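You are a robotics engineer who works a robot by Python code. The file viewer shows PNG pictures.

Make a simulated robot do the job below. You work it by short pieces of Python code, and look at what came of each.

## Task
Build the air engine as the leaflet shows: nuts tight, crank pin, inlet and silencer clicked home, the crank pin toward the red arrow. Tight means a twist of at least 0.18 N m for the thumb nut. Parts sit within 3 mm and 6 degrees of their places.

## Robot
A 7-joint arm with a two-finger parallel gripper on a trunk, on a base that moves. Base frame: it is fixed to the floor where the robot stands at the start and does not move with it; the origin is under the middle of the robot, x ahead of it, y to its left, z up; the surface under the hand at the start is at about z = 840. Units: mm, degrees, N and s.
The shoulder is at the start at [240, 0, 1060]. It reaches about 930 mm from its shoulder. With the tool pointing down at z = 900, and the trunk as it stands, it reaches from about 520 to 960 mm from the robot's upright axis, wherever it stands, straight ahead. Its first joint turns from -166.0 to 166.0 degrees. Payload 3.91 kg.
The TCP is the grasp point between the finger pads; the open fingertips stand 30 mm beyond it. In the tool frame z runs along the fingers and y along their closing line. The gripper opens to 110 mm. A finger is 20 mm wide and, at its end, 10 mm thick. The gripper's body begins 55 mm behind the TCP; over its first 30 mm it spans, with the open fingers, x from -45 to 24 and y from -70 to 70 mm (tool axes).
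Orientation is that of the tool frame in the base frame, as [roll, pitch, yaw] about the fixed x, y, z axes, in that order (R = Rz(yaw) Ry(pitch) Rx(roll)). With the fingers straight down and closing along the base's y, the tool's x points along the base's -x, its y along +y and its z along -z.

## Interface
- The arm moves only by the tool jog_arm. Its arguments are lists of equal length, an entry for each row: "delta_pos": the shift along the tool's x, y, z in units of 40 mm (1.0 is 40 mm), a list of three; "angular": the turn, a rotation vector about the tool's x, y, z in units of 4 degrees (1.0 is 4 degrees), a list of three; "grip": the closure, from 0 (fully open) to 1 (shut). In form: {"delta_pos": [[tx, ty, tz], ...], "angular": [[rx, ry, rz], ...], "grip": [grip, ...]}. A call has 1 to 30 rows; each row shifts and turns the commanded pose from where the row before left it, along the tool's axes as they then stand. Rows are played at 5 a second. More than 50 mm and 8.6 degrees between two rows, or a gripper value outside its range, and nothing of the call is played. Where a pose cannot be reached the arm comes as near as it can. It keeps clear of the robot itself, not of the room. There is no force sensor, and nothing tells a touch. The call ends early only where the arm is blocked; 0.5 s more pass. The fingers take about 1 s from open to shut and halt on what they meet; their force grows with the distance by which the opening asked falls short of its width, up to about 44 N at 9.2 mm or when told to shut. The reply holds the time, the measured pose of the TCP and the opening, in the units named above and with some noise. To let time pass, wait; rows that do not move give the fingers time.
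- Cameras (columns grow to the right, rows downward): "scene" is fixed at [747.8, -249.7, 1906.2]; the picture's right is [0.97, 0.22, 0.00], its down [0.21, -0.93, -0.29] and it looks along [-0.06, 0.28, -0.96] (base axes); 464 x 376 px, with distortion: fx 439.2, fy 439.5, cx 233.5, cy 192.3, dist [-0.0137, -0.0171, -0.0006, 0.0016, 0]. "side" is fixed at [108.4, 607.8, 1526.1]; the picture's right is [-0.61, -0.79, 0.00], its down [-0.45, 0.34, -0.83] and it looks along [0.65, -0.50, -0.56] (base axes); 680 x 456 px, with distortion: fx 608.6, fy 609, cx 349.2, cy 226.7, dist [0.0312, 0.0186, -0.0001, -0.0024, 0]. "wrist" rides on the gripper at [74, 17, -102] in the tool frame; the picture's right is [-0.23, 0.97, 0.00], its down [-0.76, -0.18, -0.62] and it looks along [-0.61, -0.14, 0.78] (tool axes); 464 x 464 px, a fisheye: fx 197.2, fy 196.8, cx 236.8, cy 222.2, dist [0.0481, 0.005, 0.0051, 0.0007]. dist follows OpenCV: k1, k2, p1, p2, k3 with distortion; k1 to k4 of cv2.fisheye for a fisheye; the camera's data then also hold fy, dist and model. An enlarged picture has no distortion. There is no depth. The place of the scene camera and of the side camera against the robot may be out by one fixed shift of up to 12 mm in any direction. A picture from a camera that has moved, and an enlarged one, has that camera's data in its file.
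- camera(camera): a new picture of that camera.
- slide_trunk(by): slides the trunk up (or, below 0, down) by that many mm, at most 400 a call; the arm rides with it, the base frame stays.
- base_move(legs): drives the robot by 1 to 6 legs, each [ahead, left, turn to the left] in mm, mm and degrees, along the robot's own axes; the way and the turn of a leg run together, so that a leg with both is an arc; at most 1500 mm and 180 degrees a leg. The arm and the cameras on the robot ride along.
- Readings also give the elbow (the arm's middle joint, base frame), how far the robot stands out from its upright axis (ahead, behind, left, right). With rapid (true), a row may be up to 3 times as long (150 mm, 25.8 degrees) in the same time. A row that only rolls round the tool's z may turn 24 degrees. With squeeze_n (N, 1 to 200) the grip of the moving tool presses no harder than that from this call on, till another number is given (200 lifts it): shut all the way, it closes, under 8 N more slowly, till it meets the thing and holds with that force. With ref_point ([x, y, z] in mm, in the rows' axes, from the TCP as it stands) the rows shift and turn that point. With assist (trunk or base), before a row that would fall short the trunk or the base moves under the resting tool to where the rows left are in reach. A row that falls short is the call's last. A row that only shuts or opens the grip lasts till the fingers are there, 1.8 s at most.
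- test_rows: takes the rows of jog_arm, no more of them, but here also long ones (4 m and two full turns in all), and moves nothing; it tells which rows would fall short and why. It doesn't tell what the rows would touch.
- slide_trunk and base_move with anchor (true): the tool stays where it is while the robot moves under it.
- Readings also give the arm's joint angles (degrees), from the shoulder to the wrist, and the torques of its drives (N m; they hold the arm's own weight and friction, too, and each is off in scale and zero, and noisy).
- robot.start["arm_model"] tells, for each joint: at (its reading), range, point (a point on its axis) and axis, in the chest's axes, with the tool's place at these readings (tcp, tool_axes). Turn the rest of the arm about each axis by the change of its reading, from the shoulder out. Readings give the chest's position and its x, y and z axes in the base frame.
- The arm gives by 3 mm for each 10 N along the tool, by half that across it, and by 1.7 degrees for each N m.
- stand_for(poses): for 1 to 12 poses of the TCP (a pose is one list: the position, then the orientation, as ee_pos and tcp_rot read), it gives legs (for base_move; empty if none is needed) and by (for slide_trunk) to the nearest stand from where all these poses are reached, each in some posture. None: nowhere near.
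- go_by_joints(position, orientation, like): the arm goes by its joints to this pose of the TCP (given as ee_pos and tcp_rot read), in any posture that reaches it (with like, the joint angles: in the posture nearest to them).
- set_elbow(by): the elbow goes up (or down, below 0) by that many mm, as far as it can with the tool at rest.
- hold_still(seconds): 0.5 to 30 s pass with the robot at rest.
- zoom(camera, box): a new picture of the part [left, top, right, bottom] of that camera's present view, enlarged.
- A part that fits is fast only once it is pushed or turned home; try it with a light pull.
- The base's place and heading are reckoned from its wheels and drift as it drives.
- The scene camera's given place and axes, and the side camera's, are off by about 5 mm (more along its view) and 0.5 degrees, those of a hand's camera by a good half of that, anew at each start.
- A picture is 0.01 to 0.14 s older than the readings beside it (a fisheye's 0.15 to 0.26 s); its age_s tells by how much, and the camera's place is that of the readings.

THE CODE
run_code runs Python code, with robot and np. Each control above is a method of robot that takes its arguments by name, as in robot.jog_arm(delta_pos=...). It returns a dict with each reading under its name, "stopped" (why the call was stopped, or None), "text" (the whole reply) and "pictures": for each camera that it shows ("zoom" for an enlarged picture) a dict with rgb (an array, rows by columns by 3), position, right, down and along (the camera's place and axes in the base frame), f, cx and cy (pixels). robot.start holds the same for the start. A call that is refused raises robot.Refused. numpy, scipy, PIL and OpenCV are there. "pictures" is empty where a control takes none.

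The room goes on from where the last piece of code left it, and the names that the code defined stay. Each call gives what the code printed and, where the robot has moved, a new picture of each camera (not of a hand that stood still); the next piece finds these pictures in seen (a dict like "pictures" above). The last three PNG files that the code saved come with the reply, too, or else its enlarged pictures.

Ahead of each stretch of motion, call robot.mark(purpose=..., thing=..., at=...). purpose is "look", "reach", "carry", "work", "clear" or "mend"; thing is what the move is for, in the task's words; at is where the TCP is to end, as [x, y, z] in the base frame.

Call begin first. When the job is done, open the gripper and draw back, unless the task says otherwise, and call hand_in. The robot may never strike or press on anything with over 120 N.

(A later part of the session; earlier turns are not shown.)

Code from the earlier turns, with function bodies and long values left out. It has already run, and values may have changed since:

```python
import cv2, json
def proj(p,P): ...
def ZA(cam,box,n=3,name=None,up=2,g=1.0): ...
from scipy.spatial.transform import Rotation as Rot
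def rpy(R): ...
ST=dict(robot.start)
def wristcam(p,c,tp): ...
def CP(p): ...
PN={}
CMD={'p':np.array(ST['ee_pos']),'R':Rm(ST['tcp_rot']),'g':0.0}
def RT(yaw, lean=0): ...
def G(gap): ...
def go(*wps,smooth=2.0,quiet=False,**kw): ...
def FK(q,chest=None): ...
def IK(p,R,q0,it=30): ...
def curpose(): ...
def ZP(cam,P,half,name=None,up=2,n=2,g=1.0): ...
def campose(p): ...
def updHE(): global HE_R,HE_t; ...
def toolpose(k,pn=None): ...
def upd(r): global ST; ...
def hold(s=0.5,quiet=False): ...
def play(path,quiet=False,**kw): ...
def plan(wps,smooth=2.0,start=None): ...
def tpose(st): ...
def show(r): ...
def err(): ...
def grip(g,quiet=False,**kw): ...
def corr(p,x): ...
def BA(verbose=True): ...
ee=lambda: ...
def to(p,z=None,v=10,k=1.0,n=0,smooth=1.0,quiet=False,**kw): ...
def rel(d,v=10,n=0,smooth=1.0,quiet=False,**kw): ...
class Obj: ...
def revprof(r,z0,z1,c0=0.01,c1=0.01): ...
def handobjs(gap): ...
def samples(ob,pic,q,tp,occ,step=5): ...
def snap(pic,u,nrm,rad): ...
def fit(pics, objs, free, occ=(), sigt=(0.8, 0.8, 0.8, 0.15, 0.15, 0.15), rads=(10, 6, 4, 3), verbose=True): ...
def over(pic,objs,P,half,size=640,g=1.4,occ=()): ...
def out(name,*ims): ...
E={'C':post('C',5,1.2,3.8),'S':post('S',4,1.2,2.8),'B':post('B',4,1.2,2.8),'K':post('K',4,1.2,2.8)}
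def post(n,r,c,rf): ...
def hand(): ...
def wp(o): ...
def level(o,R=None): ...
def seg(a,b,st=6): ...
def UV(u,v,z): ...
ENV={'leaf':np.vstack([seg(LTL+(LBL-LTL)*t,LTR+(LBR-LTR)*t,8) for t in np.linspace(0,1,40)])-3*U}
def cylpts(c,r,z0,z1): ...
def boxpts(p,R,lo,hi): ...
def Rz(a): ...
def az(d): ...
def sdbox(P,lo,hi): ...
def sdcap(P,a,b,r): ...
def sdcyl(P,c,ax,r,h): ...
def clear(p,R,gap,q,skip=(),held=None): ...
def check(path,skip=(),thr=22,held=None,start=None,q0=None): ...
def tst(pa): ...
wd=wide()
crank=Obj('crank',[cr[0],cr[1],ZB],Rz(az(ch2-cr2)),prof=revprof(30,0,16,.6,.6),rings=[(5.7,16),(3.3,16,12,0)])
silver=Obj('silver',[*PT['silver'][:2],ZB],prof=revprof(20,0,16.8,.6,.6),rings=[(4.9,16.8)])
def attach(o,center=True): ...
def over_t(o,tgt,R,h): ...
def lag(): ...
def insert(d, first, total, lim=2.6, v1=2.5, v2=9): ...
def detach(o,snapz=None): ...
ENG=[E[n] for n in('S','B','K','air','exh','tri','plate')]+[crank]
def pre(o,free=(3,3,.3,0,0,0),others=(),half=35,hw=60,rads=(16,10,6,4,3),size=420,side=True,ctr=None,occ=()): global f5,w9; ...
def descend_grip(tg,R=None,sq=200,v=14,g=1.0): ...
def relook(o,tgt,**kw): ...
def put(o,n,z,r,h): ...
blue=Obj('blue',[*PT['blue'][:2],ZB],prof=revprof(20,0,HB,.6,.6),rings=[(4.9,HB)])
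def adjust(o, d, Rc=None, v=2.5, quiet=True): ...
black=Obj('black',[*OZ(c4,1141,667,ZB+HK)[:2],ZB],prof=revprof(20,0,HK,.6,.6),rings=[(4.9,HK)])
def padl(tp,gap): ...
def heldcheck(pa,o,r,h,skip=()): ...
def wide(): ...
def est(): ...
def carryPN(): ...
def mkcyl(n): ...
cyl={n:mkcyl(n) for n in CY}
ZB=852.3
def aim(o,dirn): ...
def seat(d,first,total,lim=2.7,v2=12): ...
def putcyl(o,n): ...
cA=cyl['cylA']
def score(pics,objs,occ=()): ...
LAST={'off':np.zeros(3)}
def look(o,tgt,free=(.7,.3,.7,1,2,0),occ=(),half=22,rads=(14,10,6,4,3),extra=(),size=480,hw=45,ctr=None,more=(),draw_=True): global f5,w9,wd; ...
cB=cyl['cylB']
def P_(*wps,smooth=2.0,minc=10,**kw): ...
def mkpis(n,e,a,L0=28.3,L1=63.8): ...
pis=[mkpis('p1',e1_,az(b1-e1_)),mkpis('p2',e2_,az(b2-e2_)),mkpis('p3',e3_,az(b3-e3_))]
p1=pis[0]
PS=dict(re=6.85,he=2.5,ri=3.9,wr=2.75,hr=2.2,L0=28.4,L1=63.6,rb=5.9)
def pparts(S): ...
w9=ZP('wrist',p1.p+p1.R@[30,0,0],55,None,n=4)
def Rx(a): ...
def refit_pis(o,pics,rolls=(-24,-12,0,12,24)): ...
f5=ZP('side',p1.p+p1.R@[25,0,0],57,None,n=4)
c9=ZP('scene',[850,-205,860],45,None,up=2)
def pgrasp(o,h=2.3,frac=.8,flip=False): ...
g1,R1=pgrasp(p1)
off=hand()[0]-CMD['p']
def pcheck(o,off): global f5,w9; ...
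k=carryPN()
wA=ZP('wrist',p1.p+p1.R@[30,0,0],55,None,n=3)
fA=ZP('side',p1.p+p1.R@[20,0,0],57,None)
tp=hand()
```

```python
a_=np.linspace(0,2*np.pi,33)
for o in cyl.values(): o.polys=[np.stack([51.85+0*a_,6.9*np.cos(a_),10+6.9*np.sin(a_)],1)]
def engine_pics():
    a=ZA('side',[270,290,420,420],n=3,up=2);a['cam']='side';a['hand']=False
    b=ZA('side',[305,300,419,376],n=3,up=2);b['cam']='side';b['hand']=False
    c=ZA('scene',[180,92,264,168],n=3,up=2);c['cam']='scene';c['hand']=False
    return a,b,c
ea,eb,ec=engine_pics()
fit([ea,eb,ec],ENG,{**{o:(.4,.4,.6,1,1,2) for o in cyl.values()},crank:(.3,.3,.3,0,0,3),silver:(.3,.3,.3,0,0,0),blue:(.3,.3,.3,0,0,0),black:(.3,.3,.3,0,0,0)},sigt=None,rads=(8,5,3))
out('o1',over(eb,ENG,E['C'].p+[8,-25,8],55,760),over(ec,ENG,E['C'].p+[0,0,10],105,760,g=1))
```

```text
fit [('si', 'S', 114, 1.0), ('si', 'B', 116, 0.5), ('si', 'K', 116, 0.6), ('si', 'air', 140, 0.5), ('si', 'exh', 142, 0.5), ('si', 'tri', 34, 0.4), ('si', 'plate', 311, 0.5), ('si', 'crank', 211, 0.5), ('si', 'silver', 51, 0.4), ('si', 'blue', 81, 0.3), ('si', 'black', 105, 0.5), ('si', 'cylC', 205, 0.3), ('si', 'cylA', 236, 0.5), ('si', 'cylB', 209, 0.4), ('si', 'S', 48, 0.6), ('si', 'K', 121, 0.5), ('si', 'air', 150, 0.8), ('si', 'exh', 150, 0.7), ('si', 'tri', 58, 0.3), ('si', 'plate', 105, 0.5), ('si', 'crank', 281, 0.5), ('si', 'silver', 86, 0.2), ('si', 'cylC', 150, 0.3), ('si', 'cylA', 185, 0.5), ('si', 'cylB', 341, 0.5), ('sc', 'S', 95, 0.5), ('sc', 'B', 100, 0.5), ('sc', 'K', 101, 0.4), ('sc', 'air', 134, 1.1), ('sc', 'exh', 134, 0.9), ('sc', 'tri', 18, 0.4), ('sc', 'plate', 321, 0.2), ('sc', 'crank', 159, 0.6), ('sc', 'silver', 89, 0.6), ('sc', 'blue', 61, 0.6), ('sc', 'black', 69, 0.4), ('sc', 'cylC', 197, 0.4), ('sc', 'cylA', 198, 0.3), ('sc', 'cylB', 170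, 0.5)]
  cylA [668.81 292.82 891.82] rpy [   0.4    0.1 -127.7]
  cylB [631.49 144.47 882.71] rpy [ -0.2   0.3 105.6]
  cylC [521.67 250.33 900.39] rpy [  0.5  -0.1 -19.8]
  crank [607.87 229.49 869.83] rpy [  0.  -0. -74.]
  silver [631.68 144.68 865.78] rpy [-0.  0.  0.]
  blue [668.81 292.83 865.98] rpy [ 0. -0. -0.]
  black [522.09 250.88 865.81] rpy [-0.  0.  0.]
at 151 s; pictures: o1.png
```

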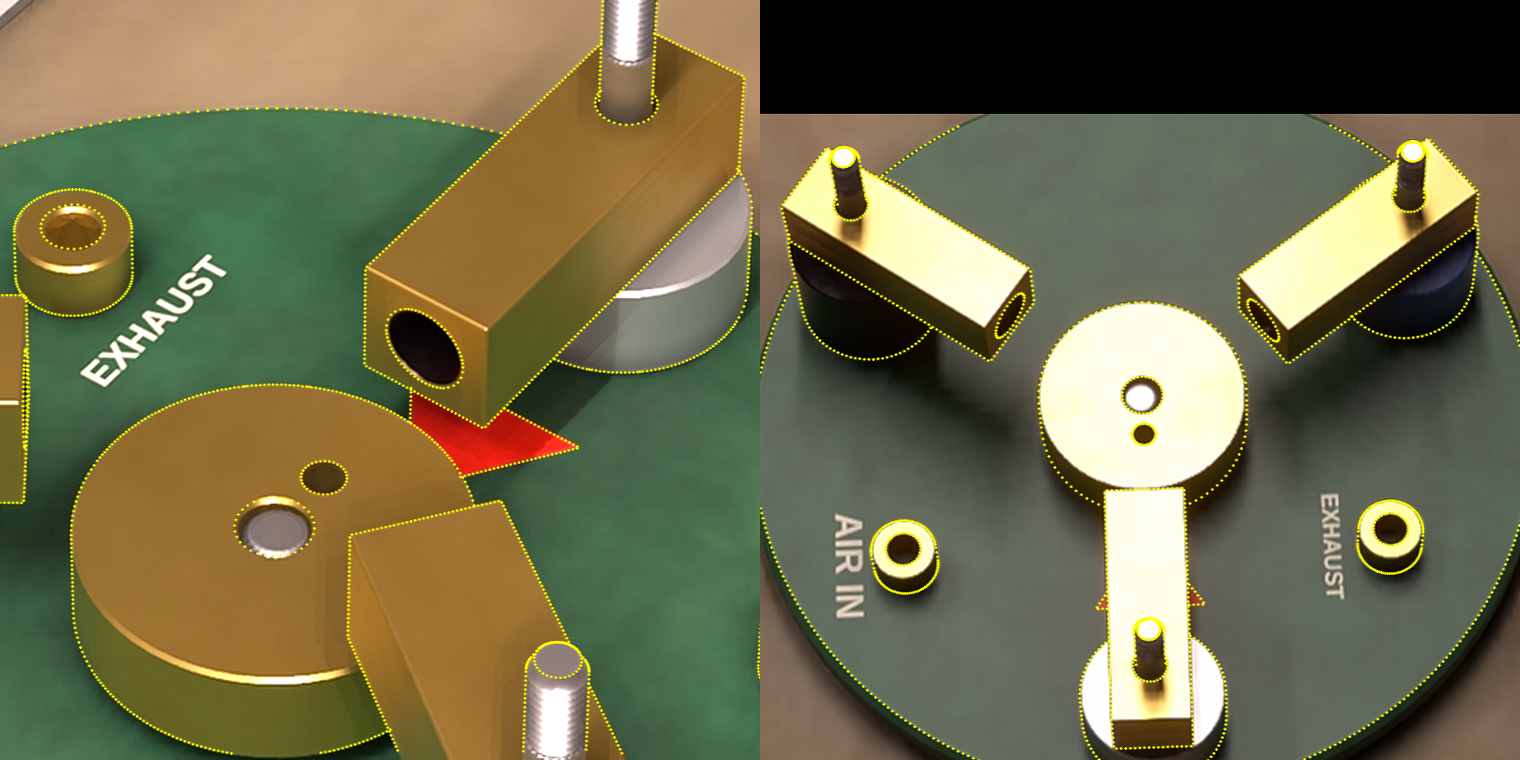

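```python
HOLE=crank.p+crank.R@[12,0,16]
def ptarget(o,c,back,up=0):
    # hand pose that puts piston o on cylinder c's axis, its end 'back' mm before the mouth
    Ro=Rz(rpy(c.R)[2]+180);pe=c.p+c.R@[52,0,10]-Ro@[64+back,0,0]+[0,0,up];R=Ro@o.R.T;return pe-R@o.p,R
tg,Rp=ptarget(p1,cB,6,4)
pa=P_(dict(p=CMD['p']+[0,0,45],v=20),dict(p=[660,60,985],R=Rp),dict(p=[tg[0],tg[1],980]),dict(p=tg+[0,0,10],v=22),dict(p=tg,v=4.5),held=([-7,-7,22],[64,7,34]));tst(pa)
robot.mark(purpose='carry',thing='piston',at=(HOLE+[0,0,35]).tolist())
play(pa);hold(quiet=True)
def plook(o,c,free=(.3,.2,.3,1,1,1),size=520,cfree=False,others=()):
    global w9,f5,wd,c9
    k=carryPN();M=c.p+c.R@[52,0,10];pe=wp(o)[0];mid=pe+wp(o)[1]@[40,0,0]
    w9=ZP('wrist',mid,62,None,n=3);f5=ZP('side',mid,57,None);wd=wide();c9=ZP('scene',mid,40,None);pics=wd+[w9,f5,c9]
    objs=ENG+[o];e0=tpose(ST)[0];p0,R0=o.p.copy(),o.R.copy();cp,cR=c.p.copy(),c.R.copy();res=[]
    for st in (CMD['p']+LAST['off'],est()[0],CMD['p']):
        if any(np.linalg.norm(st-r_[4])<.6 for r_ in res): continue
        o.p,o.R=p0.copy(),R0.copy();c.p,c.R=cp.copy(),cR.copy();PN[k]=np.r_[st-e0,0,0,0]
        fr={o:free}
        if cfree: fr[c]=(.3,.3,.3,.5,.5,2)
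        fit(pics,objs,fr,rads=(14,10,6,4,3),verbose=False,sigt=(2,2,2,.18,.18,.18))
        sc=score(pics,objs);res.append((sc.mean(),PN[k].copy(),o.p.copy(),o.R.copy(),st,sc,c.p.copy(),c.R.copy()))
    b=max(res,key=lambda r_:r_[0]);PN[k],o.p,o.R=b[1:4];c.p,c.R=b[6:8];LAST['off']=hand()[0]-CMD['p']
    pe,Re=wp(o);M=c.p+c.R@[52,0,10];Rc=c.R@Rz(180)
    print(o.name,'in hand',o.p,rpy(o.R),'| eye',pe,'rpy',rpy(Re),'| tip-mouth',Rc.T@(pe+Re@[64,0,0]-M),'eye-mouth',Rc.T@(pe-M),'eye-hole',(pe-HOLE),'cyl',rpy(c.R),'| hand-cmd',LAST['off'],'scores',[round(float(r_[0]),2) for r_ in res],b[5])
    out('o1',over(f5,objs,mid,44,size,g=1.5),over(w9,objs,mid,48,size,g=1.5),over(c9,objs,mid,44,size,g=1.2))
plook(p1,cB)
```

```text
20 rows; ik 0.0 q [ 22. 110. -92. 114. -72.  80. 165.] q7 92 165 elbow [ 568.  -97. 1179.] {'held/crank': (4, 19), 'held/cylB': (5, 18), 'fing/cylA': (7, 19), 'fing/cylC': (8, 17), 'fing/crank': (8, 19), 'held/blk4': (8, 0), 'fing/blk3': (8, 0)}
every row is in reach
t 155.0 pos [599.7 262.1 923.9] err [ 0.32  1.13 -0.5 ] [0.07 0.09 0.06] cam [-2.6 -0.3  0.7] gap 12.0 q [22.3, 108.6, -91.7, 114.1, -73.0, 80.6, 165.6] tq [-0.35, 17.75, 9.67, -1.31, -0.13, 0.09, -0.07] elb [569.8, -97.4, 1177.8] 
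p1 in hand [-1.08  0.02 28.28] [-179.62    0.71   -1.01] | eye [599.89 263.05 895.73] rpy [ -0.13  -0.56 -74.45] | tip-mouth [-6.65  1.41  3.94] eye-mouth [-70.65   1.45   3.63] eye-hole [-11.29  45.1    9.9 ] cyl [ -0.19   0.28 105.58] | hand-cmd [ 1.06  1.04 -0.39] scores [0.69, 0.69, 0.68] [0.74 0.63 0.69 0.7 ]
at 156 s; pictures: scene, wrist, side, o1.png
```

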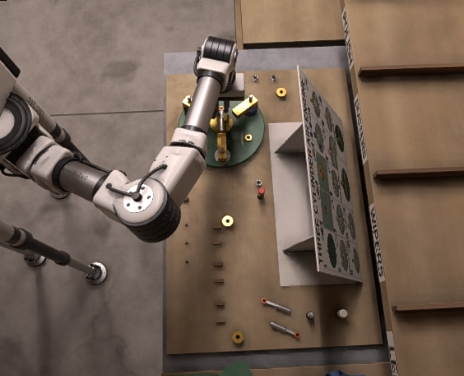

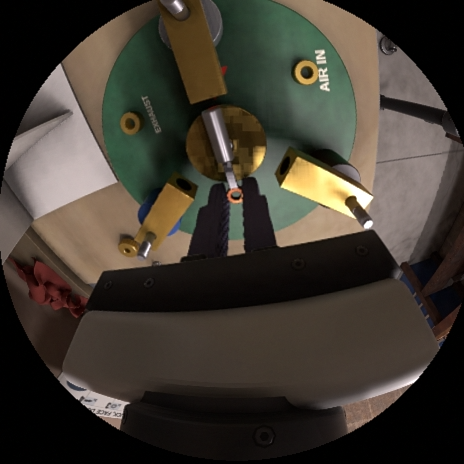

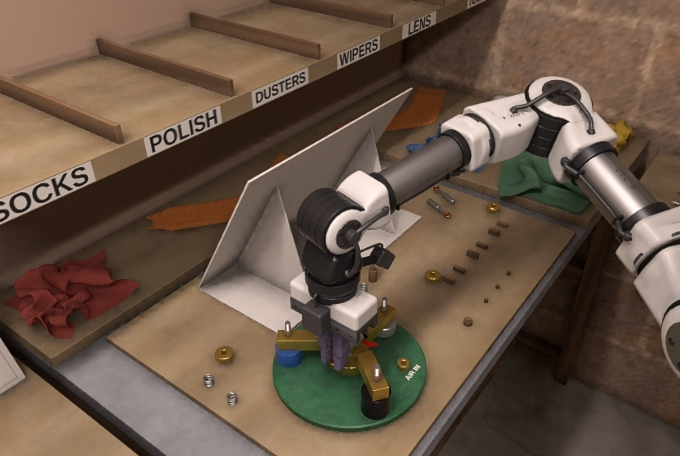

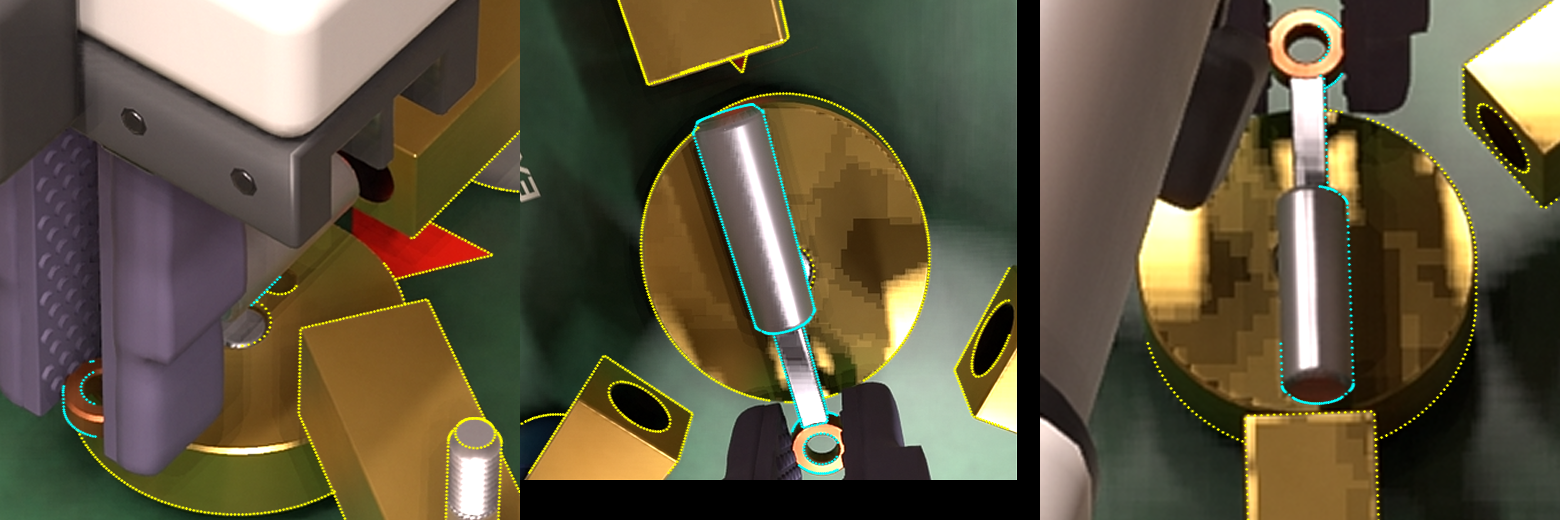

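```python
def pure(pic,o,P,half,size=500,g=1.7):
    im=over(pic,[],P,half,size,g=g);A=pic['A'];q=CP(pic);tp=toolpose(pic['pose']);L,_=samples(o,pic,q,tp,[o]) if False else samples(o,dict(pic,cam='wrist'),q,tp,[o]);p0,R0=o.world(tp)
    for u in proj(q,p0+L@R0.T)@A[:,:2].T+A[:,2]: cv2.circle(im,(int(round(u[0]*16)),int(round(u[1]*16))),12,(0,255,255),-1,cv2.LINE_AA,4)
    return im
pe,Re=wp(p1)
out('o1',pure(f5,p1,pe,13),pure(f5,p1,pe+Re@[52,0,0],20,g=2.2),pure(c9,p1,pe+Re@[60,0,0],14,g=1.5))
```

```text
at 156 s; pictures: o1.png
```

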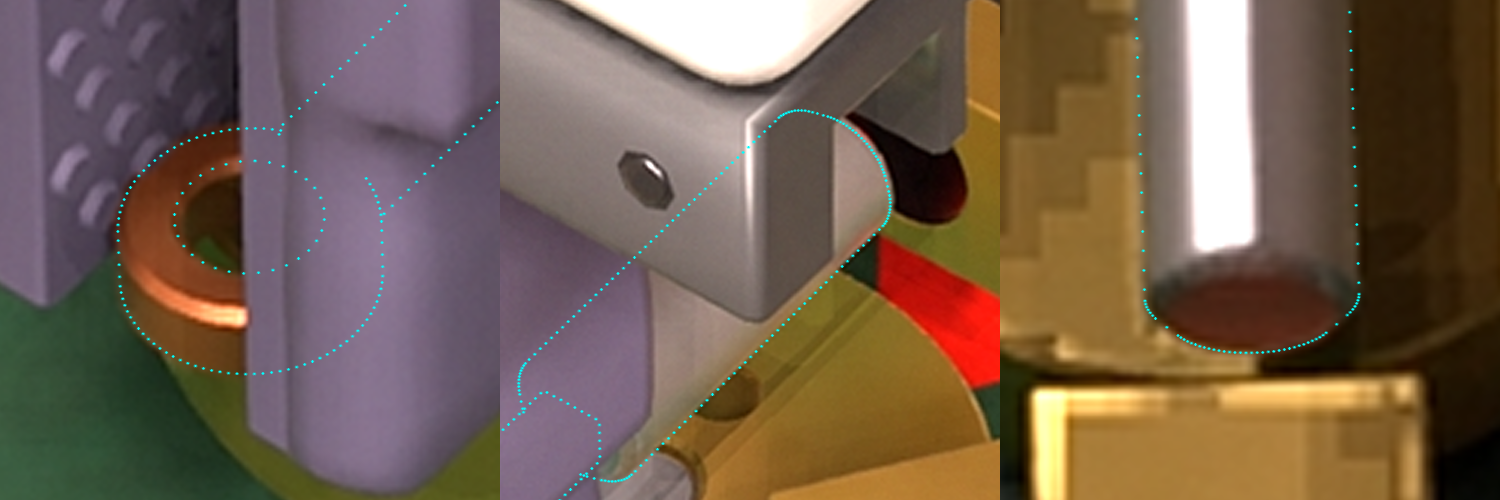

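```python
def pmove(o,c,back,rot=True,v=2.5,kk=1.0):
    pe,Re=wp(o);M=c.p+c.R@[52,0,10];Rc=c.R@Rz(180)
    a=np.cross(Re[:,0],Rc[:,0]);Q=Rot.from_rotvec(a).as_matrix() if rot else np.eye(3)
    tip=pe+Re@[64,0,0];d=M-Rc@[back,0,0]-tip
    tl=o.p+o.R@[64,0,0];c0=CMD['p']+CMD['R']@tl;R=Q@CMD['R']
    go(dict(p=c0+d*kk-R@tl,R=R,v=v,w=2),smooth=1,quiet=True)
pmove(p1,cB,1.8,rot=False);hold(quiet=True);plook(p1,cB,free=(.15,.1,.15,.4,.3,.3),size=400)
```

```text
p1 in hand [-1.05  0.02 28.34] [-179.64    0.69   -0.98] | eye [598.   257.54 892.15] rpy [ -0.16  -0.44 -74.49] | tip-mouth [-1.87 -1.94  0.22] eye-mouth [-65.87  -1.87   0.04] eye-hole [-13.18  39.59   6.33] cyl [ -0.19   0.28 105.58] | hand-cmd [-0.79  0.58  0.01] scores [0.67, 0.67, 0.67] [0.75 0.6  0.65 0.68]
at 157 s; pictures: scene, wrist, side, o1.png
```

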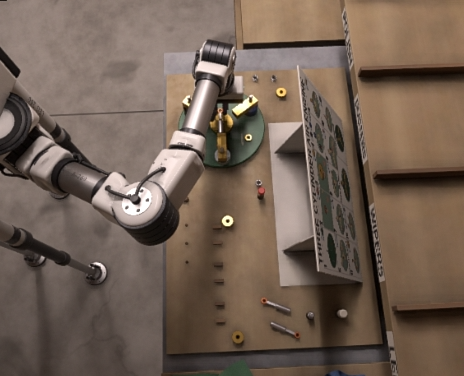

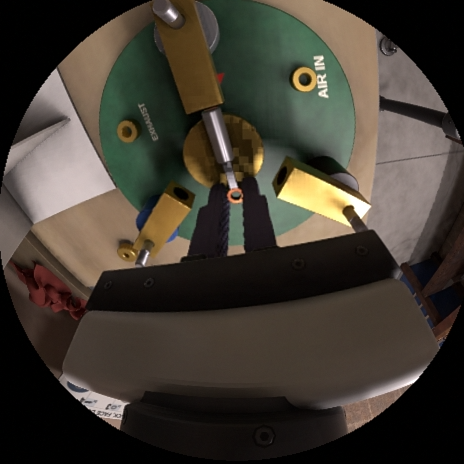

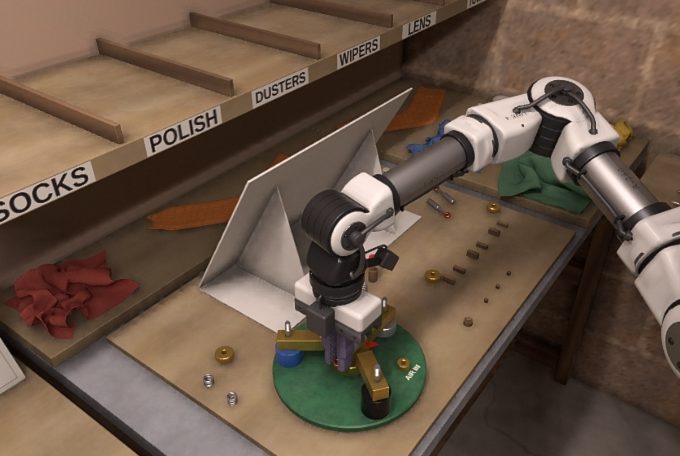

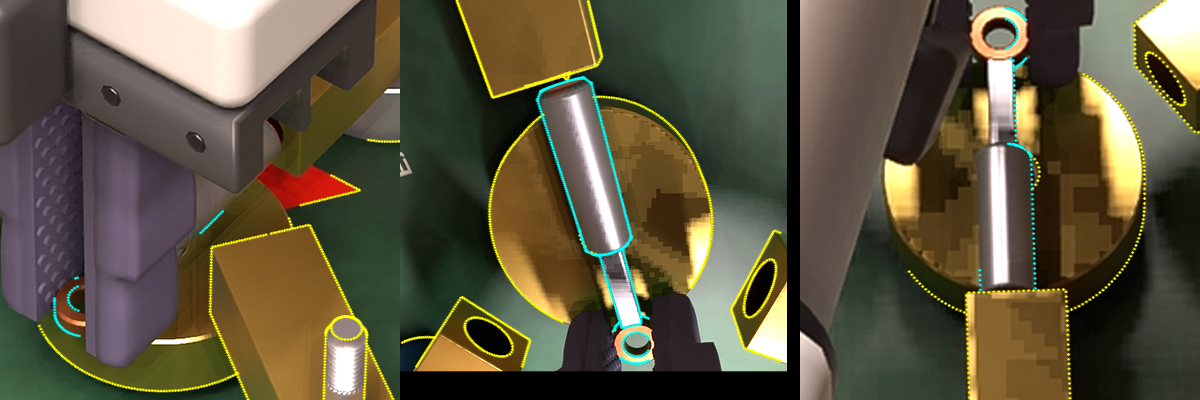

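```python
pmove(p1,cB,1.2,rot=False,v=1.2,kk=.8);hold(quiet=True);plook(p1,cB,free=(.15,.1,.15,.4,.3,.3),size=300)
def tipoff(o,c):
    pe,Re=wp(o);return (c.R@Rz(180)).T@(pe+Re@[64,0,0]-(c.p+c.R@[52,0,10]))
t=tipoff(p1,cB)
def pin_in(o,c,first=6):
    t=tipoff(o,c);Rc=c.R@Rz(180);p0=CMD['p'].copy()
    go(dict(p=p0+Rc@[.3,-t[1]*.8,-t[2]*.8],v=1),dict(p=p0+Rc@[first-t[0],-t[1]*.8,-t[2]*.8],v=2.5),smooth=1)
    hold(quiet=True);plook(o,c,free=(.3,.1,.3,.6,1,.6),size=400,cfree=True)
if np.hypot(t[1],t[2])<1.0: pin_in(p1,cB)
```

```text
p1 in hand [-1.24 -0.01 28.35] [-179.64    0.91   -0.92] | eye [600.53 257.01 891.33] rpy [ -0.17  -0.74 -74.53] | tip-mouth [-0.67  0.3  -0.29] eye-mouth [-64.67   0.43  -0.8 ] eye-hole [-10.65  39.05   5.51] cyl [ -0.19   0.28 105.58] | hand-cmd [ 0.13 -0.01 -0.63] scores [0.69, 0.61, 0.69] [0.74 0.59 0.76 0.69]
t 159.4 pos [600.1 249.3 918.8] err [-2.44 -0.01 -1.78] [-0.03  0.06  0.06] cam [-0.5  0.2  2.1] gap 12.0 q [24.2, 108.4, -92.0, 115.3, -73.5, 80.2, 164.8] tq [0.4, 17.76, 9.92, -0.94, -0.13, 0.05, -0.11] elb [564.8, -108.5, 1174.6] 
p1 in hand [-1.3   0.02 28.4 ] [-179.64    1.28   -0.85] | eye [601.97 251.24 891.4 ] rpy [ -0.2   -1.02 -74.58] | tip-mouth [ 5.42  0.2  -0.55] eye-mouth [-58.56   0.47  -2.02] eye-hole [-9.21 33.29  5.57] cyl [  0.81  -0.3  105.64] | hand-cmd [ 0.07  0.62 -0.78] scores [0.72, 0.68, 0.71] [0.79 0.69 0.75 0.67]
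at 160 s; pictures: scene, wrist, side, o1.png
```

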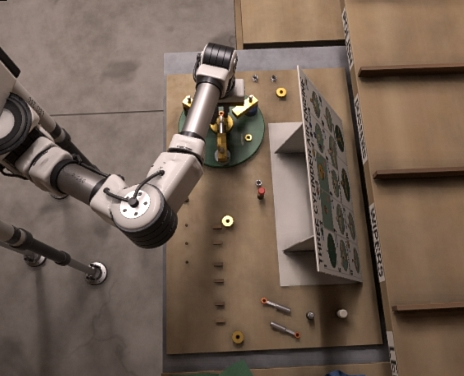

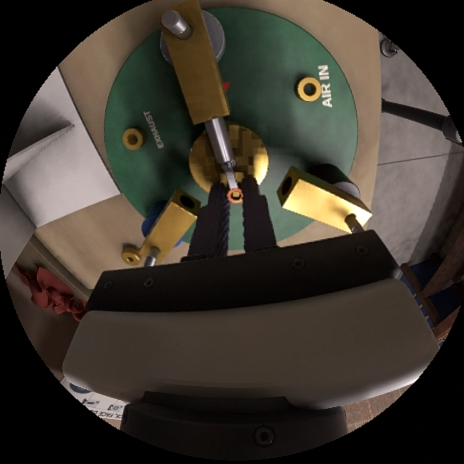

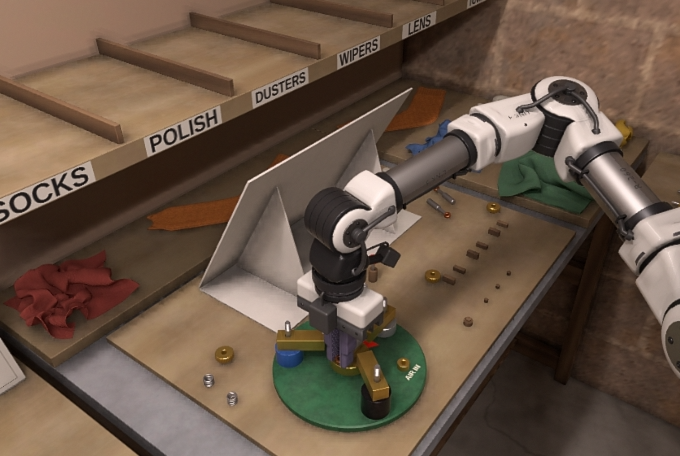

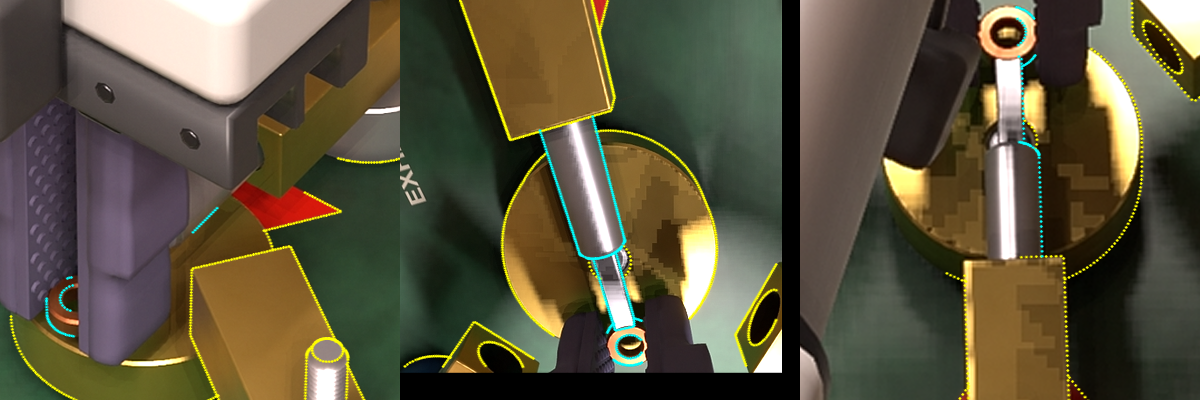

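```python
def pfinish(o,c,zc_,stop=0,v=7):
    pe,Re=wp(o);dirv=c.p-HOLE;dirv[2]=0;dirv/=np.linalg.norm(dirv)
    Q=Rot.from_rotvec(np.cross(Re[:,0],dirv)).as_matrix();R=Q@CMD['R'];c0=CMD['p']+CMD['R']@o.p
    tgt=np.array([HOLE[0],HOLE[1],zc_]);d=tgt-pe;dl=d-dirv*(d@dirv)
    go(dict(p=c0+dl+dirv*2-R@o.p,R=R,v=2,w=1),dict(p=c0+d-dirv*(stop+3)-R@o.p,v=v),dict(p=c0+d-dirv*stop-R@o.p,v=2),smooth=1)
    hold(quiet=True);plook(o,c,free=(.3,.1,.3,.6,1,.6),size=460,cfree=True)
cB.R=Rz(105.6);cB.p=np.array([631.5,144.5,882.7])
pfinish(p1,cB,892.6)
```

```text
t 161.9 pos [611.  215.1 920.7] err [-0.89 -0.43 -1.04] [-0.09 -0.18  0.1 ] cam [-2.2 -0.  -0.6] gap 12.0 q [30.3, 108.1, -91.0, 117.4, -73.4, 79.7, 161.1] tq [-0.1, 17.35, 10.01, -0.72, -0.14, 0.12, -0.1] elb [552.7, -145.7, 1174.1] 
p1 in hand [-1.29  0.02 28.37] [-179.59    0.47   -0.07] | eye [611.48 217.78 892.48] rpy [  0.02   0.54 -75.39] | tip-mouth [39.83 -0.8  -0.89] eye-mouth [-24.17  -0.48  -0.26] eye-hole [ 0.3  -0.17  6.65] cyl [  0.94   0.02 104.91] | hand-cmd [ 0.25  0.56 -0.92] scores [0.76, 0.58, 0.76] [0.8  0.76 0.79 0.71]
at 162 s; pictures: scene, wrist, side, o1.png
```

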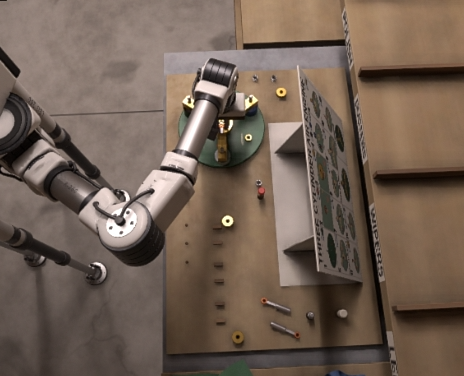

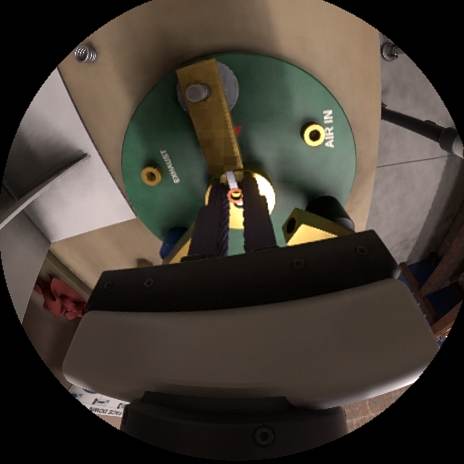

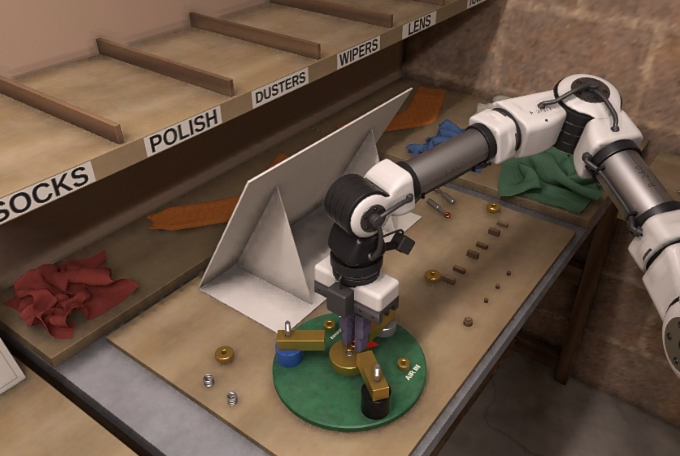

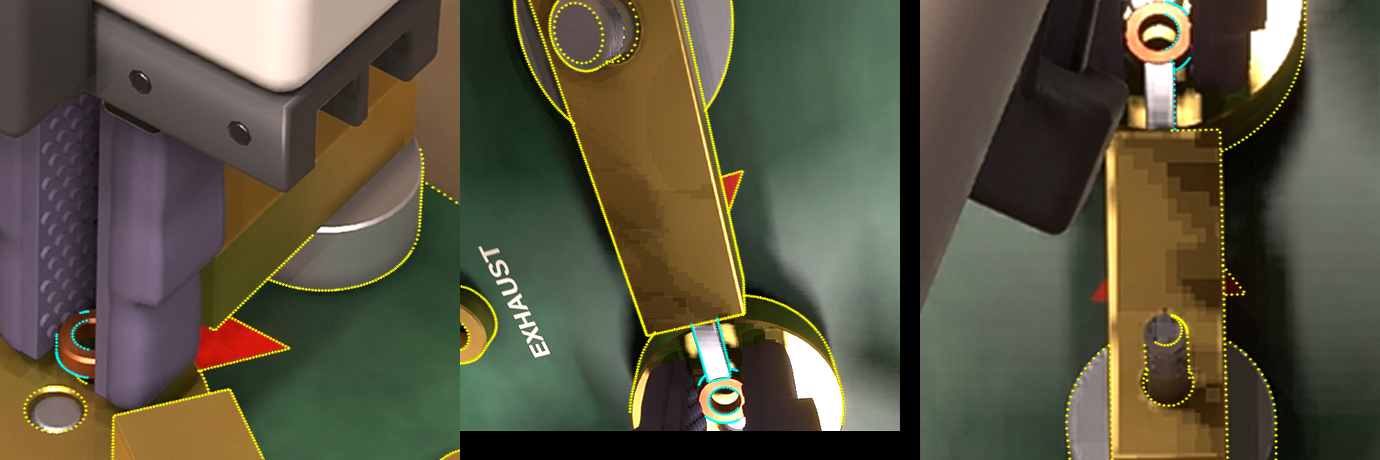

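```python
c10=ZP('scene',[850,-205,860],39,None,up=2,n=4);c10['hand']=False
s7=ZP('side',[850,-205,860],57,None,n=4);s7['hand']=False
for o in pis[1:]:
    p0=o.p.copy();y0=rpy(o.R)[2];res=[]
    for r_ in (-14,0,14):
        o.R=Rz(y0)@Rx(r_);o.p=p0+Rz(y0)@[0,-6*np.radians(r_),0]
        fit([c10,s7],[o],{o:(1.5,1.5,.1,5,5,1.5)},sigt=None,rads=(8,6,4,3),verbose=False);res.append((score([c10],[o]).mean(),o.p.copy(),o.R.copy()))
    _,o.p,o.R=max(res,key=lambda r_:r_[0]);print([round(float(r_[0]),2) for r_ in res],o.p,rpy(o.R))
    ENV[o.name]=boxpts(o.p,o.R,[-7,-6,-6],[64,6,6])
out('o1',over(c10,pis[1:],[850,-205,858],60,500),over(s7,pis[1:],[850,-205,858],50,500,g=1.7))
def putpis(o):
    detach(o);ENV[o.name]=np.vstack([cylpts(o.p,7,o.p[2]-2.5,o.p[2]+2.5),boxpts(o.p,o.R,[6,-3,-2.5],[28,3,2.5]),boxpts(o.p,o.R,[28,-6,-6],[45,6,6])]);ENG.append(o)
putpis(p1);cB.R=Rz(105.3)
p2=pis[1];g2,R2=pgrasp(p2)
st=dict(CMD);st['g']=G(21)
w2_=[dict(p=CMD['p']+[0,0,55],v=22),dict(p=[680,-20,985],R=RT(-225)),dict(p=g2+[-25,-8,70],R=R2),dict(p=g2+[0,0,22],v=25)]
pa=plan(w2_+[dict(p=g2)],start=st);check(pa,start=st,thr=30);tst(pa)
```

```text
[0.66, 0.58, 0.4] [ 808.83 -175.16  858.21] [-14.18   0.29  -7.43]
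[0.4, 0.52, 0.66] [ 897.56 -231.4   858.26] [ 15.41   0.58 169.87]
18 rows; ik 0.0 q [ 54.  96. -93.  82. -93.  95.  35.] q7 35 161 elbow [ 481. -268. 1095.] {'fing/p2': (2, 16), 'fing/p1': (3, 0), 'fing/crank': (8, 0), 'fing/cylB': (12, 0), 'wrist/leaf': (16, 16), 'arm/leaf': (18, 16), 'cam/leaf': (29, 13)}
every row is in reach
at 162 s; pictures: scene, wrist, side, o1.png
```

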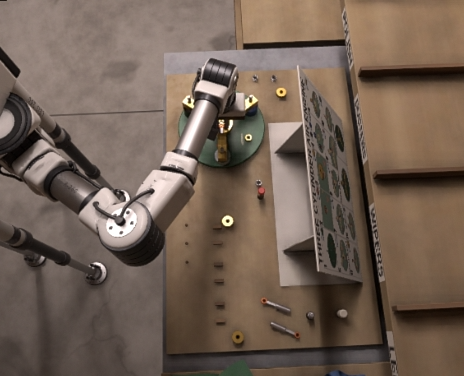

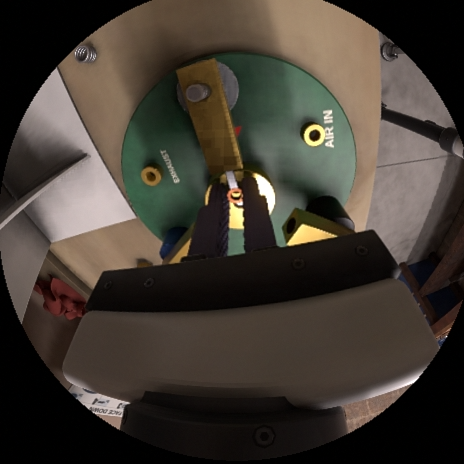

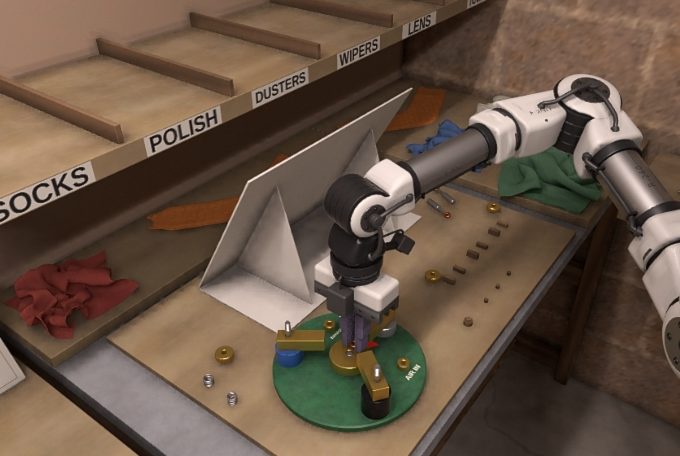

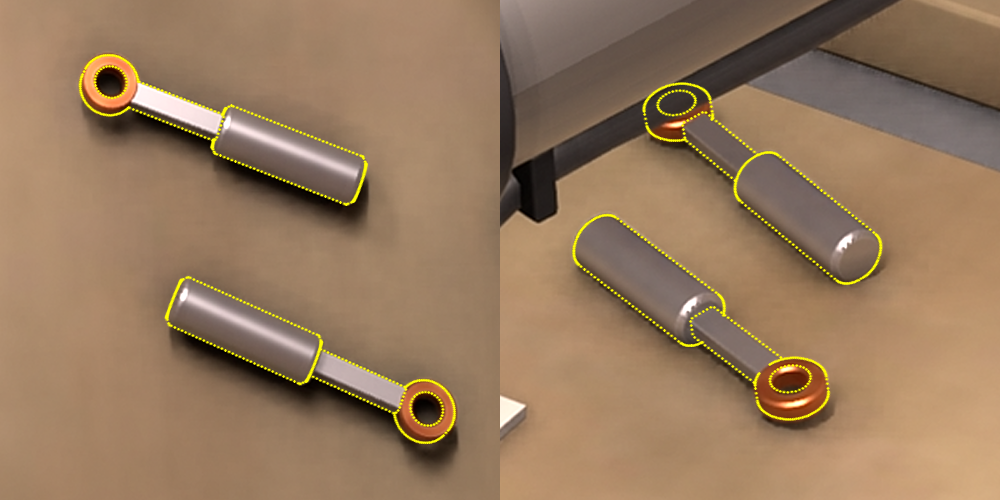

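```python
robot.mark(purpose='clear',thing='piston',at=(CMD['p']+[0,0,55]).tolist())
grip(G(21),quiet=True)
g2,R2=pgrasp(p2,frac=.75)
robot.mark(purpose='reach',thing='piston',at=g2.tolist())
pa=P_(dict(p=CMD['p']+[0,0,55],v=22),dict(p=[680,-20,985],R=RT(-225)),dict(p=g2+[-30,-8,70],R=R2),dict(p=g2+[-3,0,24],v=28),dict(p=g2+[0,0,14],v=8));play(pa);hold(quiet=True)
carryPN();w9=ZP('wrist',p2.p+p2.R@[30,0,0],55,None,n=3);f5=ZP('side',p2.p+p2.R@[25,0,0],57,None)
pcheck(p2,np.array([0,0,-2.]))
ea,eb,ec=engine_pics()
fit([ea,eb,ec],ENG,{**{o:(.3,.3,.3,1,1,1) for o in cyl.values()},crank:(.2,.2,.1,0,0,2),p1:(.7,.7,.7,3,1,1)},sigt=None,rads=(8,5,3),verbose=False)
def status():
    global HOLE
    HOLE=crank.p+crank.R@[12,0,16]
    print('crank',crank.p,rpy(crank.R)[2].round(1),[(o.name,rpy(o.R).round(1).tolist()) for o in cyl.values()],[(o.name,(o.p-HOLE).round(2).tolist(),rpy(o.R).round(1).tolist()) for o in pis if o in ENG])
status()
out('o2',over(eb,[crank,p1],HOLE,22,420),over(ec,[crank,p1],HOLE,22,420,g=1))
```

```text
19 rows; ik 0.0 q [ 54.  97. -92.  82. -92.  95.  35.] q7 35 161 elbow [ 479. -269. 1101.] {'fing/p1': (3, 0), 'fing/p2': (6, 18), 'fing/crank': (8, 0), 'wrist/leaf': (16, 18), 'arm/leaf': (17, 18)}
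t 167.4 pos [ 808.8 -169.2  898.4] err [-0.69  0.89 -1.04] [0.26 0.17 0.03] cam [-2.8 -1.7  1.5] gap 20.9 q [54.0, 97.3, -92.5, 81.7, -90.8, 94.7, 34.5] tq [-0.01, 23.96, 9.98, -0.32, -0.28, 0.11, -0.09] elb [476.0, -270.2, 1104.4] 
[0.64, 0.51, 0.64] hand-cmd [-0.18 -0.3  -2.89] eye in hand [ 0.2  -2.2  38.57]
crank [607.9  229.49 869.81] -74.0 [('cylA', [0.5, 0.2, -127.6]), ('cylB', [0.2, 0.4, 104.7]), ('cylC', [0.6, -0.1, -19.8])] [('p1', [0.45, -0.18, 6.53], [-0.3, -1.6, -75.5])]
at 168 s; pictures: scene, wrist, side, o1.png, o2.png
```

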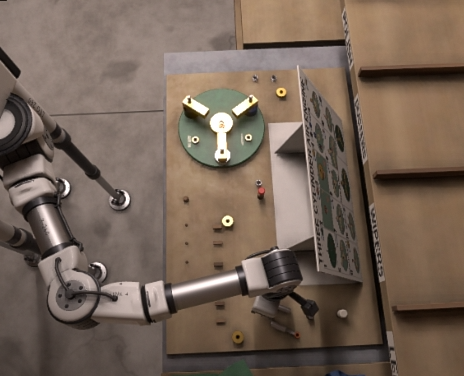

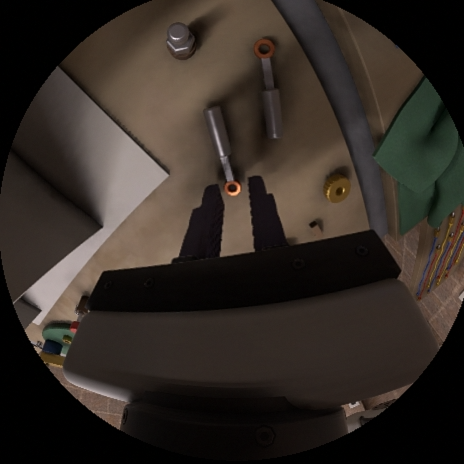

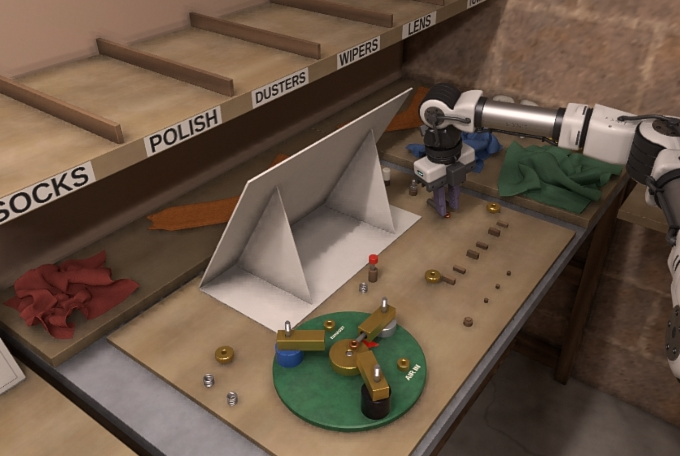

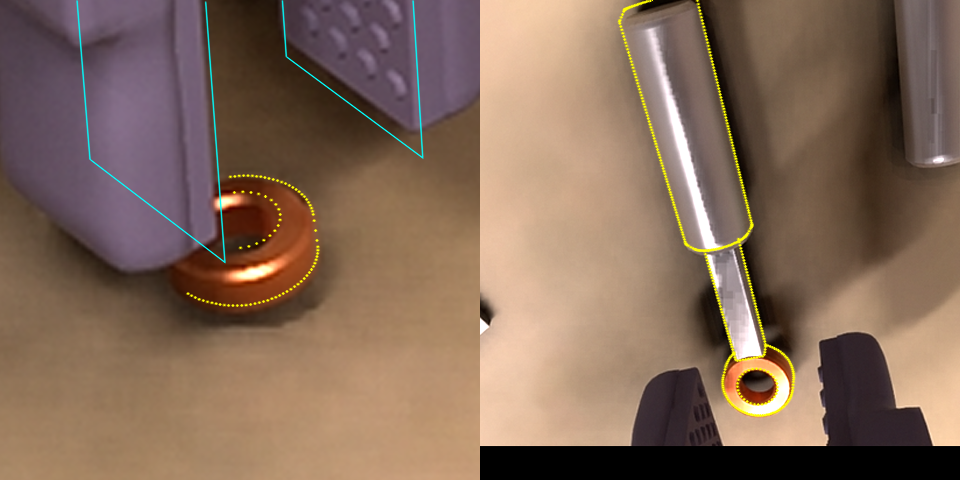

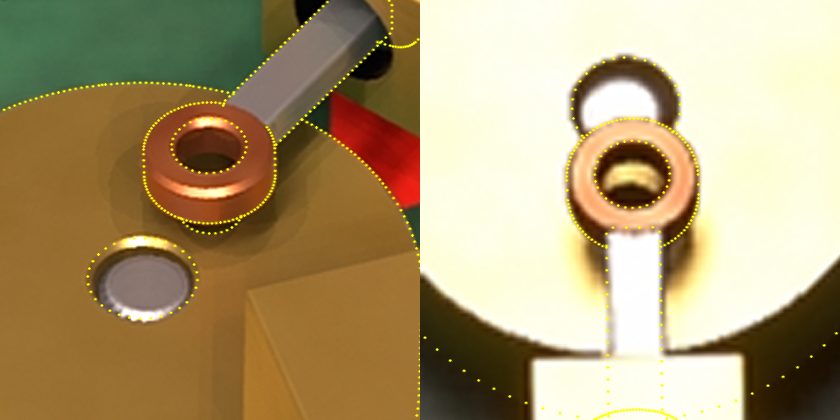

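```python
def handobjs(gap):
    g=gap/2+.8;o=[]
    for s in(-1,1):
        for (y0,y1,z0,z1,xx) in((0,10.5,-60,30,10),(1,15,-60,9,10.8)):
            ys=sorted([s*(g+y0),s*(g+y1)]);o.append(Obj('fing',[0,0,0],box=([-xx,ys[0],z0],[xx,ys[1],z1]),tool=True))
    o.append(Obj('body',[0,0,0],box=([-26,-66,-115],[25.5,66,-53]),tool=True));o.append(Obj('b2',[0,0,0],box=([-47,-30,-115],[0,30,-60]),tool=True))
    o.append(Obj('wr',[0,0,0],prof=revprof(50,-255,-110),tool=True))
    return o
def padobj(gap=None):
    g=(ST['finger_gap'] if gap is None else gap)/2+.8
    return Obj('pads',[0,0,0],polys=[[[-9.8,s*g,12],[-9.8,s*g,29.9],[9.8,s*g,29.9],[9.8,s*g,12]] for s in(-1,1)],tool=True)
def pcheck(o,off,ctr=None,half=22,hw=55,free=(.7,.7,.1,2,.1,.7),c2=None,half2=42,occ=(),objs=()):
    global w9,f5
    k=carryPN();c2=o.p+o.R@[28,0,0] if c2 is None else c2;ctr=o.p+[0,0,4] if ctr is None else ctr
    w9=ZP('wrist',c2,hw,None,n=3);f5=ZP('side',ctr,57,None,n=3);pd=padobj();res=[];p0,R0=o.p.copy(),o.R.copy();ob=[o,pd]+list(objs)
    for st in (CMD['p']+off,est()[0],CMD['p']):
        o.p,o.R=p0.copy(),R0.copy()
        PN[k]=np.r_[st-tpose(ST)[0],0,0,0];fit([w9,f5],ob,{o:free},sigt=(2,2,2,.15,.15,.15),rads=(14,10,6,4,3),verbose=False,occ=occ);res.append((score([w9,f5],ob,occ).mean(),PN[k].copy(),o.p.copy(),o.R.copy()))
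    _,PN[k],o.p,o.R=max(res,key=lambda r_:r_[0]);tp=hand();LAST['off']=tp[0]-CMD['p']
    print([round(float(r_[0]),2) for r_ in res],'hand-cmd',LAST['off'],o.name,'in hand',tp[1].T@(o.p-tp[0]),'moved',o.p-p0,rpy(o.R))
    out('o1',over(f5,ob,ctr,half,480,g=1.7,occ=occ),over(w9,ob,c2,half2,480,g=2,occ=occ))
pcheck(p2,np.array([0,0,-.5]))
```

```text
[0.74, 0.74, 0.74] hand-cmd [ 0.53 -0.03 -0.93] p2 in hand [-0.91 -2.55 40.51] moved [-0.39  0.4  -0.01] [-16.47  -0.04  -7.46]
at 168 s; pictures: o1.png
```

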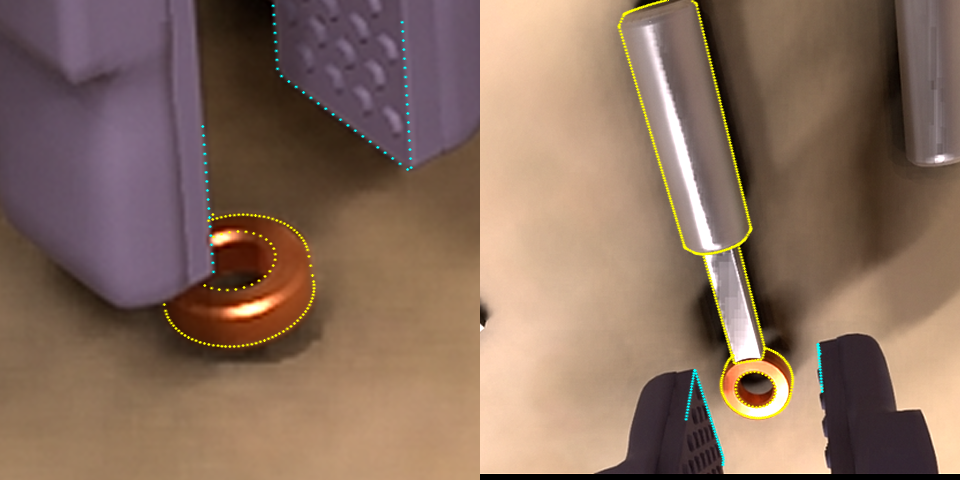

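```python
def pgrip(o,frac,h=2.3,extraR=None):
    global wA,fA
    g_,R_=pgrasp(o,h,frac)
    if extraR is not None: R_=extraR;g_=o.p-R_[:,2]*(30-h)
    off=LAST['off'];P_(dict(p=g_,R=R_),smooth=1,skip=[o.name])
    go(dict(p=g_-off*.8+[0,0,3.5],R=R_,v=6,w=3),dict(p=g_-off*.8,v=3),smooth=1,quiet=True);grip(1.0);hold(quiet=True)
    k=carryPN();wA=ZP('wrist',o.p+o.R@[30,0,0],55,None,n=3);fA=ZP('side',o.p,57,None,n=3)
    PN[k]=np.r_[CMD['p']+off*.8-tpose(ST)[0],0,0,0];pd=padobj()
    fit([fA],[pd],{},sigt=(1,1,1,.1,.1,.1),rads=(12,8,5,3),verbose=False)
    tp=hand();o.p=tp[1].T@(o.p-tp[0]);o.R=tp[1].T@o.R;o.tool=True;o.p[1]=0;ENV.pop(o.name)
    fit([wA,fA],[o,pd],{o:(1,.3,.7,4,.3,2)},sigt=(2,2,2,.12,.12,.12),rads=(12,8,5,3))
    print(wp(o)[0],rpy(wp(o)[1]),score([wA,fA],[o,pd]))
    out('o1',over(fA,[o,pd],wp(o)[0],22,400,g=1.7),over(wA,[o,pd],wp(o)[0]+wp(o)[1]@[28,0,0],42,400,g=2))
pgrip(p2,.74)
tg,Rp=ptarget(p2,cA,6,3)
pa=P_(dict(p=CMD['p']+[-12,-4,45],v=20),dict(p=[670,-20,985],R=RT(-150)),dict(p=[tg[0],tg[1]-20,985],R=Rp),dict(p=[tg[0],tg[1],968]),dict(p=tg+[0,0,10],v=22),dict(p=tg,v=4.5),held=([-7,-7,22],[64,7,34]));tst(pa);print(rpy(Rp))
```

```text
2 rows; ik 0.0 q [ 54.  97. -94.  82. -93.  94.  36.] q7 35 36 elbow [ 481. -265. 1100.] {'wrist/leaf': (15, 0), 'arm/leaf': (18, 0)}
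t 170.0 pos [ 808.8 -168.6  884.7] err [ 0.03  0.33 -1.32] [-0.01  0.    0.16] cam [-3.4 -0.5  0.9] gap 12.1 q [53.4, 96.9, -94.1, 82.4, -92.5, 94.1, 35.8] tq [0.19, 22.28, 8.82, -0.09, -0.23, 0.08, -0.03] elb [480.6, -264.9, 1101.7] 
fit [('wr', 'p2', 477, 0.6), ('wr', 'pads', 66, 1.5), ('si', 'p2', 98, 0.7), ('si', 'pads', 56, 0.8)]
  p2 [ 0.19  0.17 28.22] rpy [174.2   0.3   1.2]
  hand 49 [ 0.57  0.09  0.27 -0.02 -0.02  0.  ]
[ 808.78 -174.67  857.43] [-18.09  -0.52  -8.39] [0.61 0.67]
19 rows; ik 0.0 q [ 35.  98. -82. 120. -75.  90.  32.] q7 26 36 elbow [ 552. -173. 1113.] {'fing/cylB': (-1, 18), 'held/p1': (3, 18), 'fing/p1': (4, 18), 'held/cylA': (6, 17), 'held/cylB': (6, 18), 'wrist/leaf': (16, 1), 'arm/leaf': (20, 1)}
Traceback (most recent call last):
  File "code93", line 16, in <module>
    pa=P_(dict(p=CMD['p']+[-12,-4,45],v=20),dict(p=[670,-20,985],R=RT(-150)),dict(p=[tg[0],tg[1]-20,985],R=Rp),dict(p=[tg[0],tg[1],968]),dict(p=tg+[0,0,10],v=22),dict(p=tg,v=4.5),held=([-7,-7,22],[64,7,34]));tst(pa);print(rpy(Rp))
  File "code76", line 8, in P_
    if bad or e>3: raise RuntimeError('path too close: %s ik %.1f'%(bad,e))
                   ^^^^^^^^^^^^^^^^^^^^^^^^^^^^^^^^^^^^^^^^^^^^^^^^^^^^^^^^
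RuntimeError: path too close: {('fing', 'cylB'): np.float64(-0.40946375494898746)} ik 0.0
at 171 s; pictures: scene, wrist, side, o1.png
```

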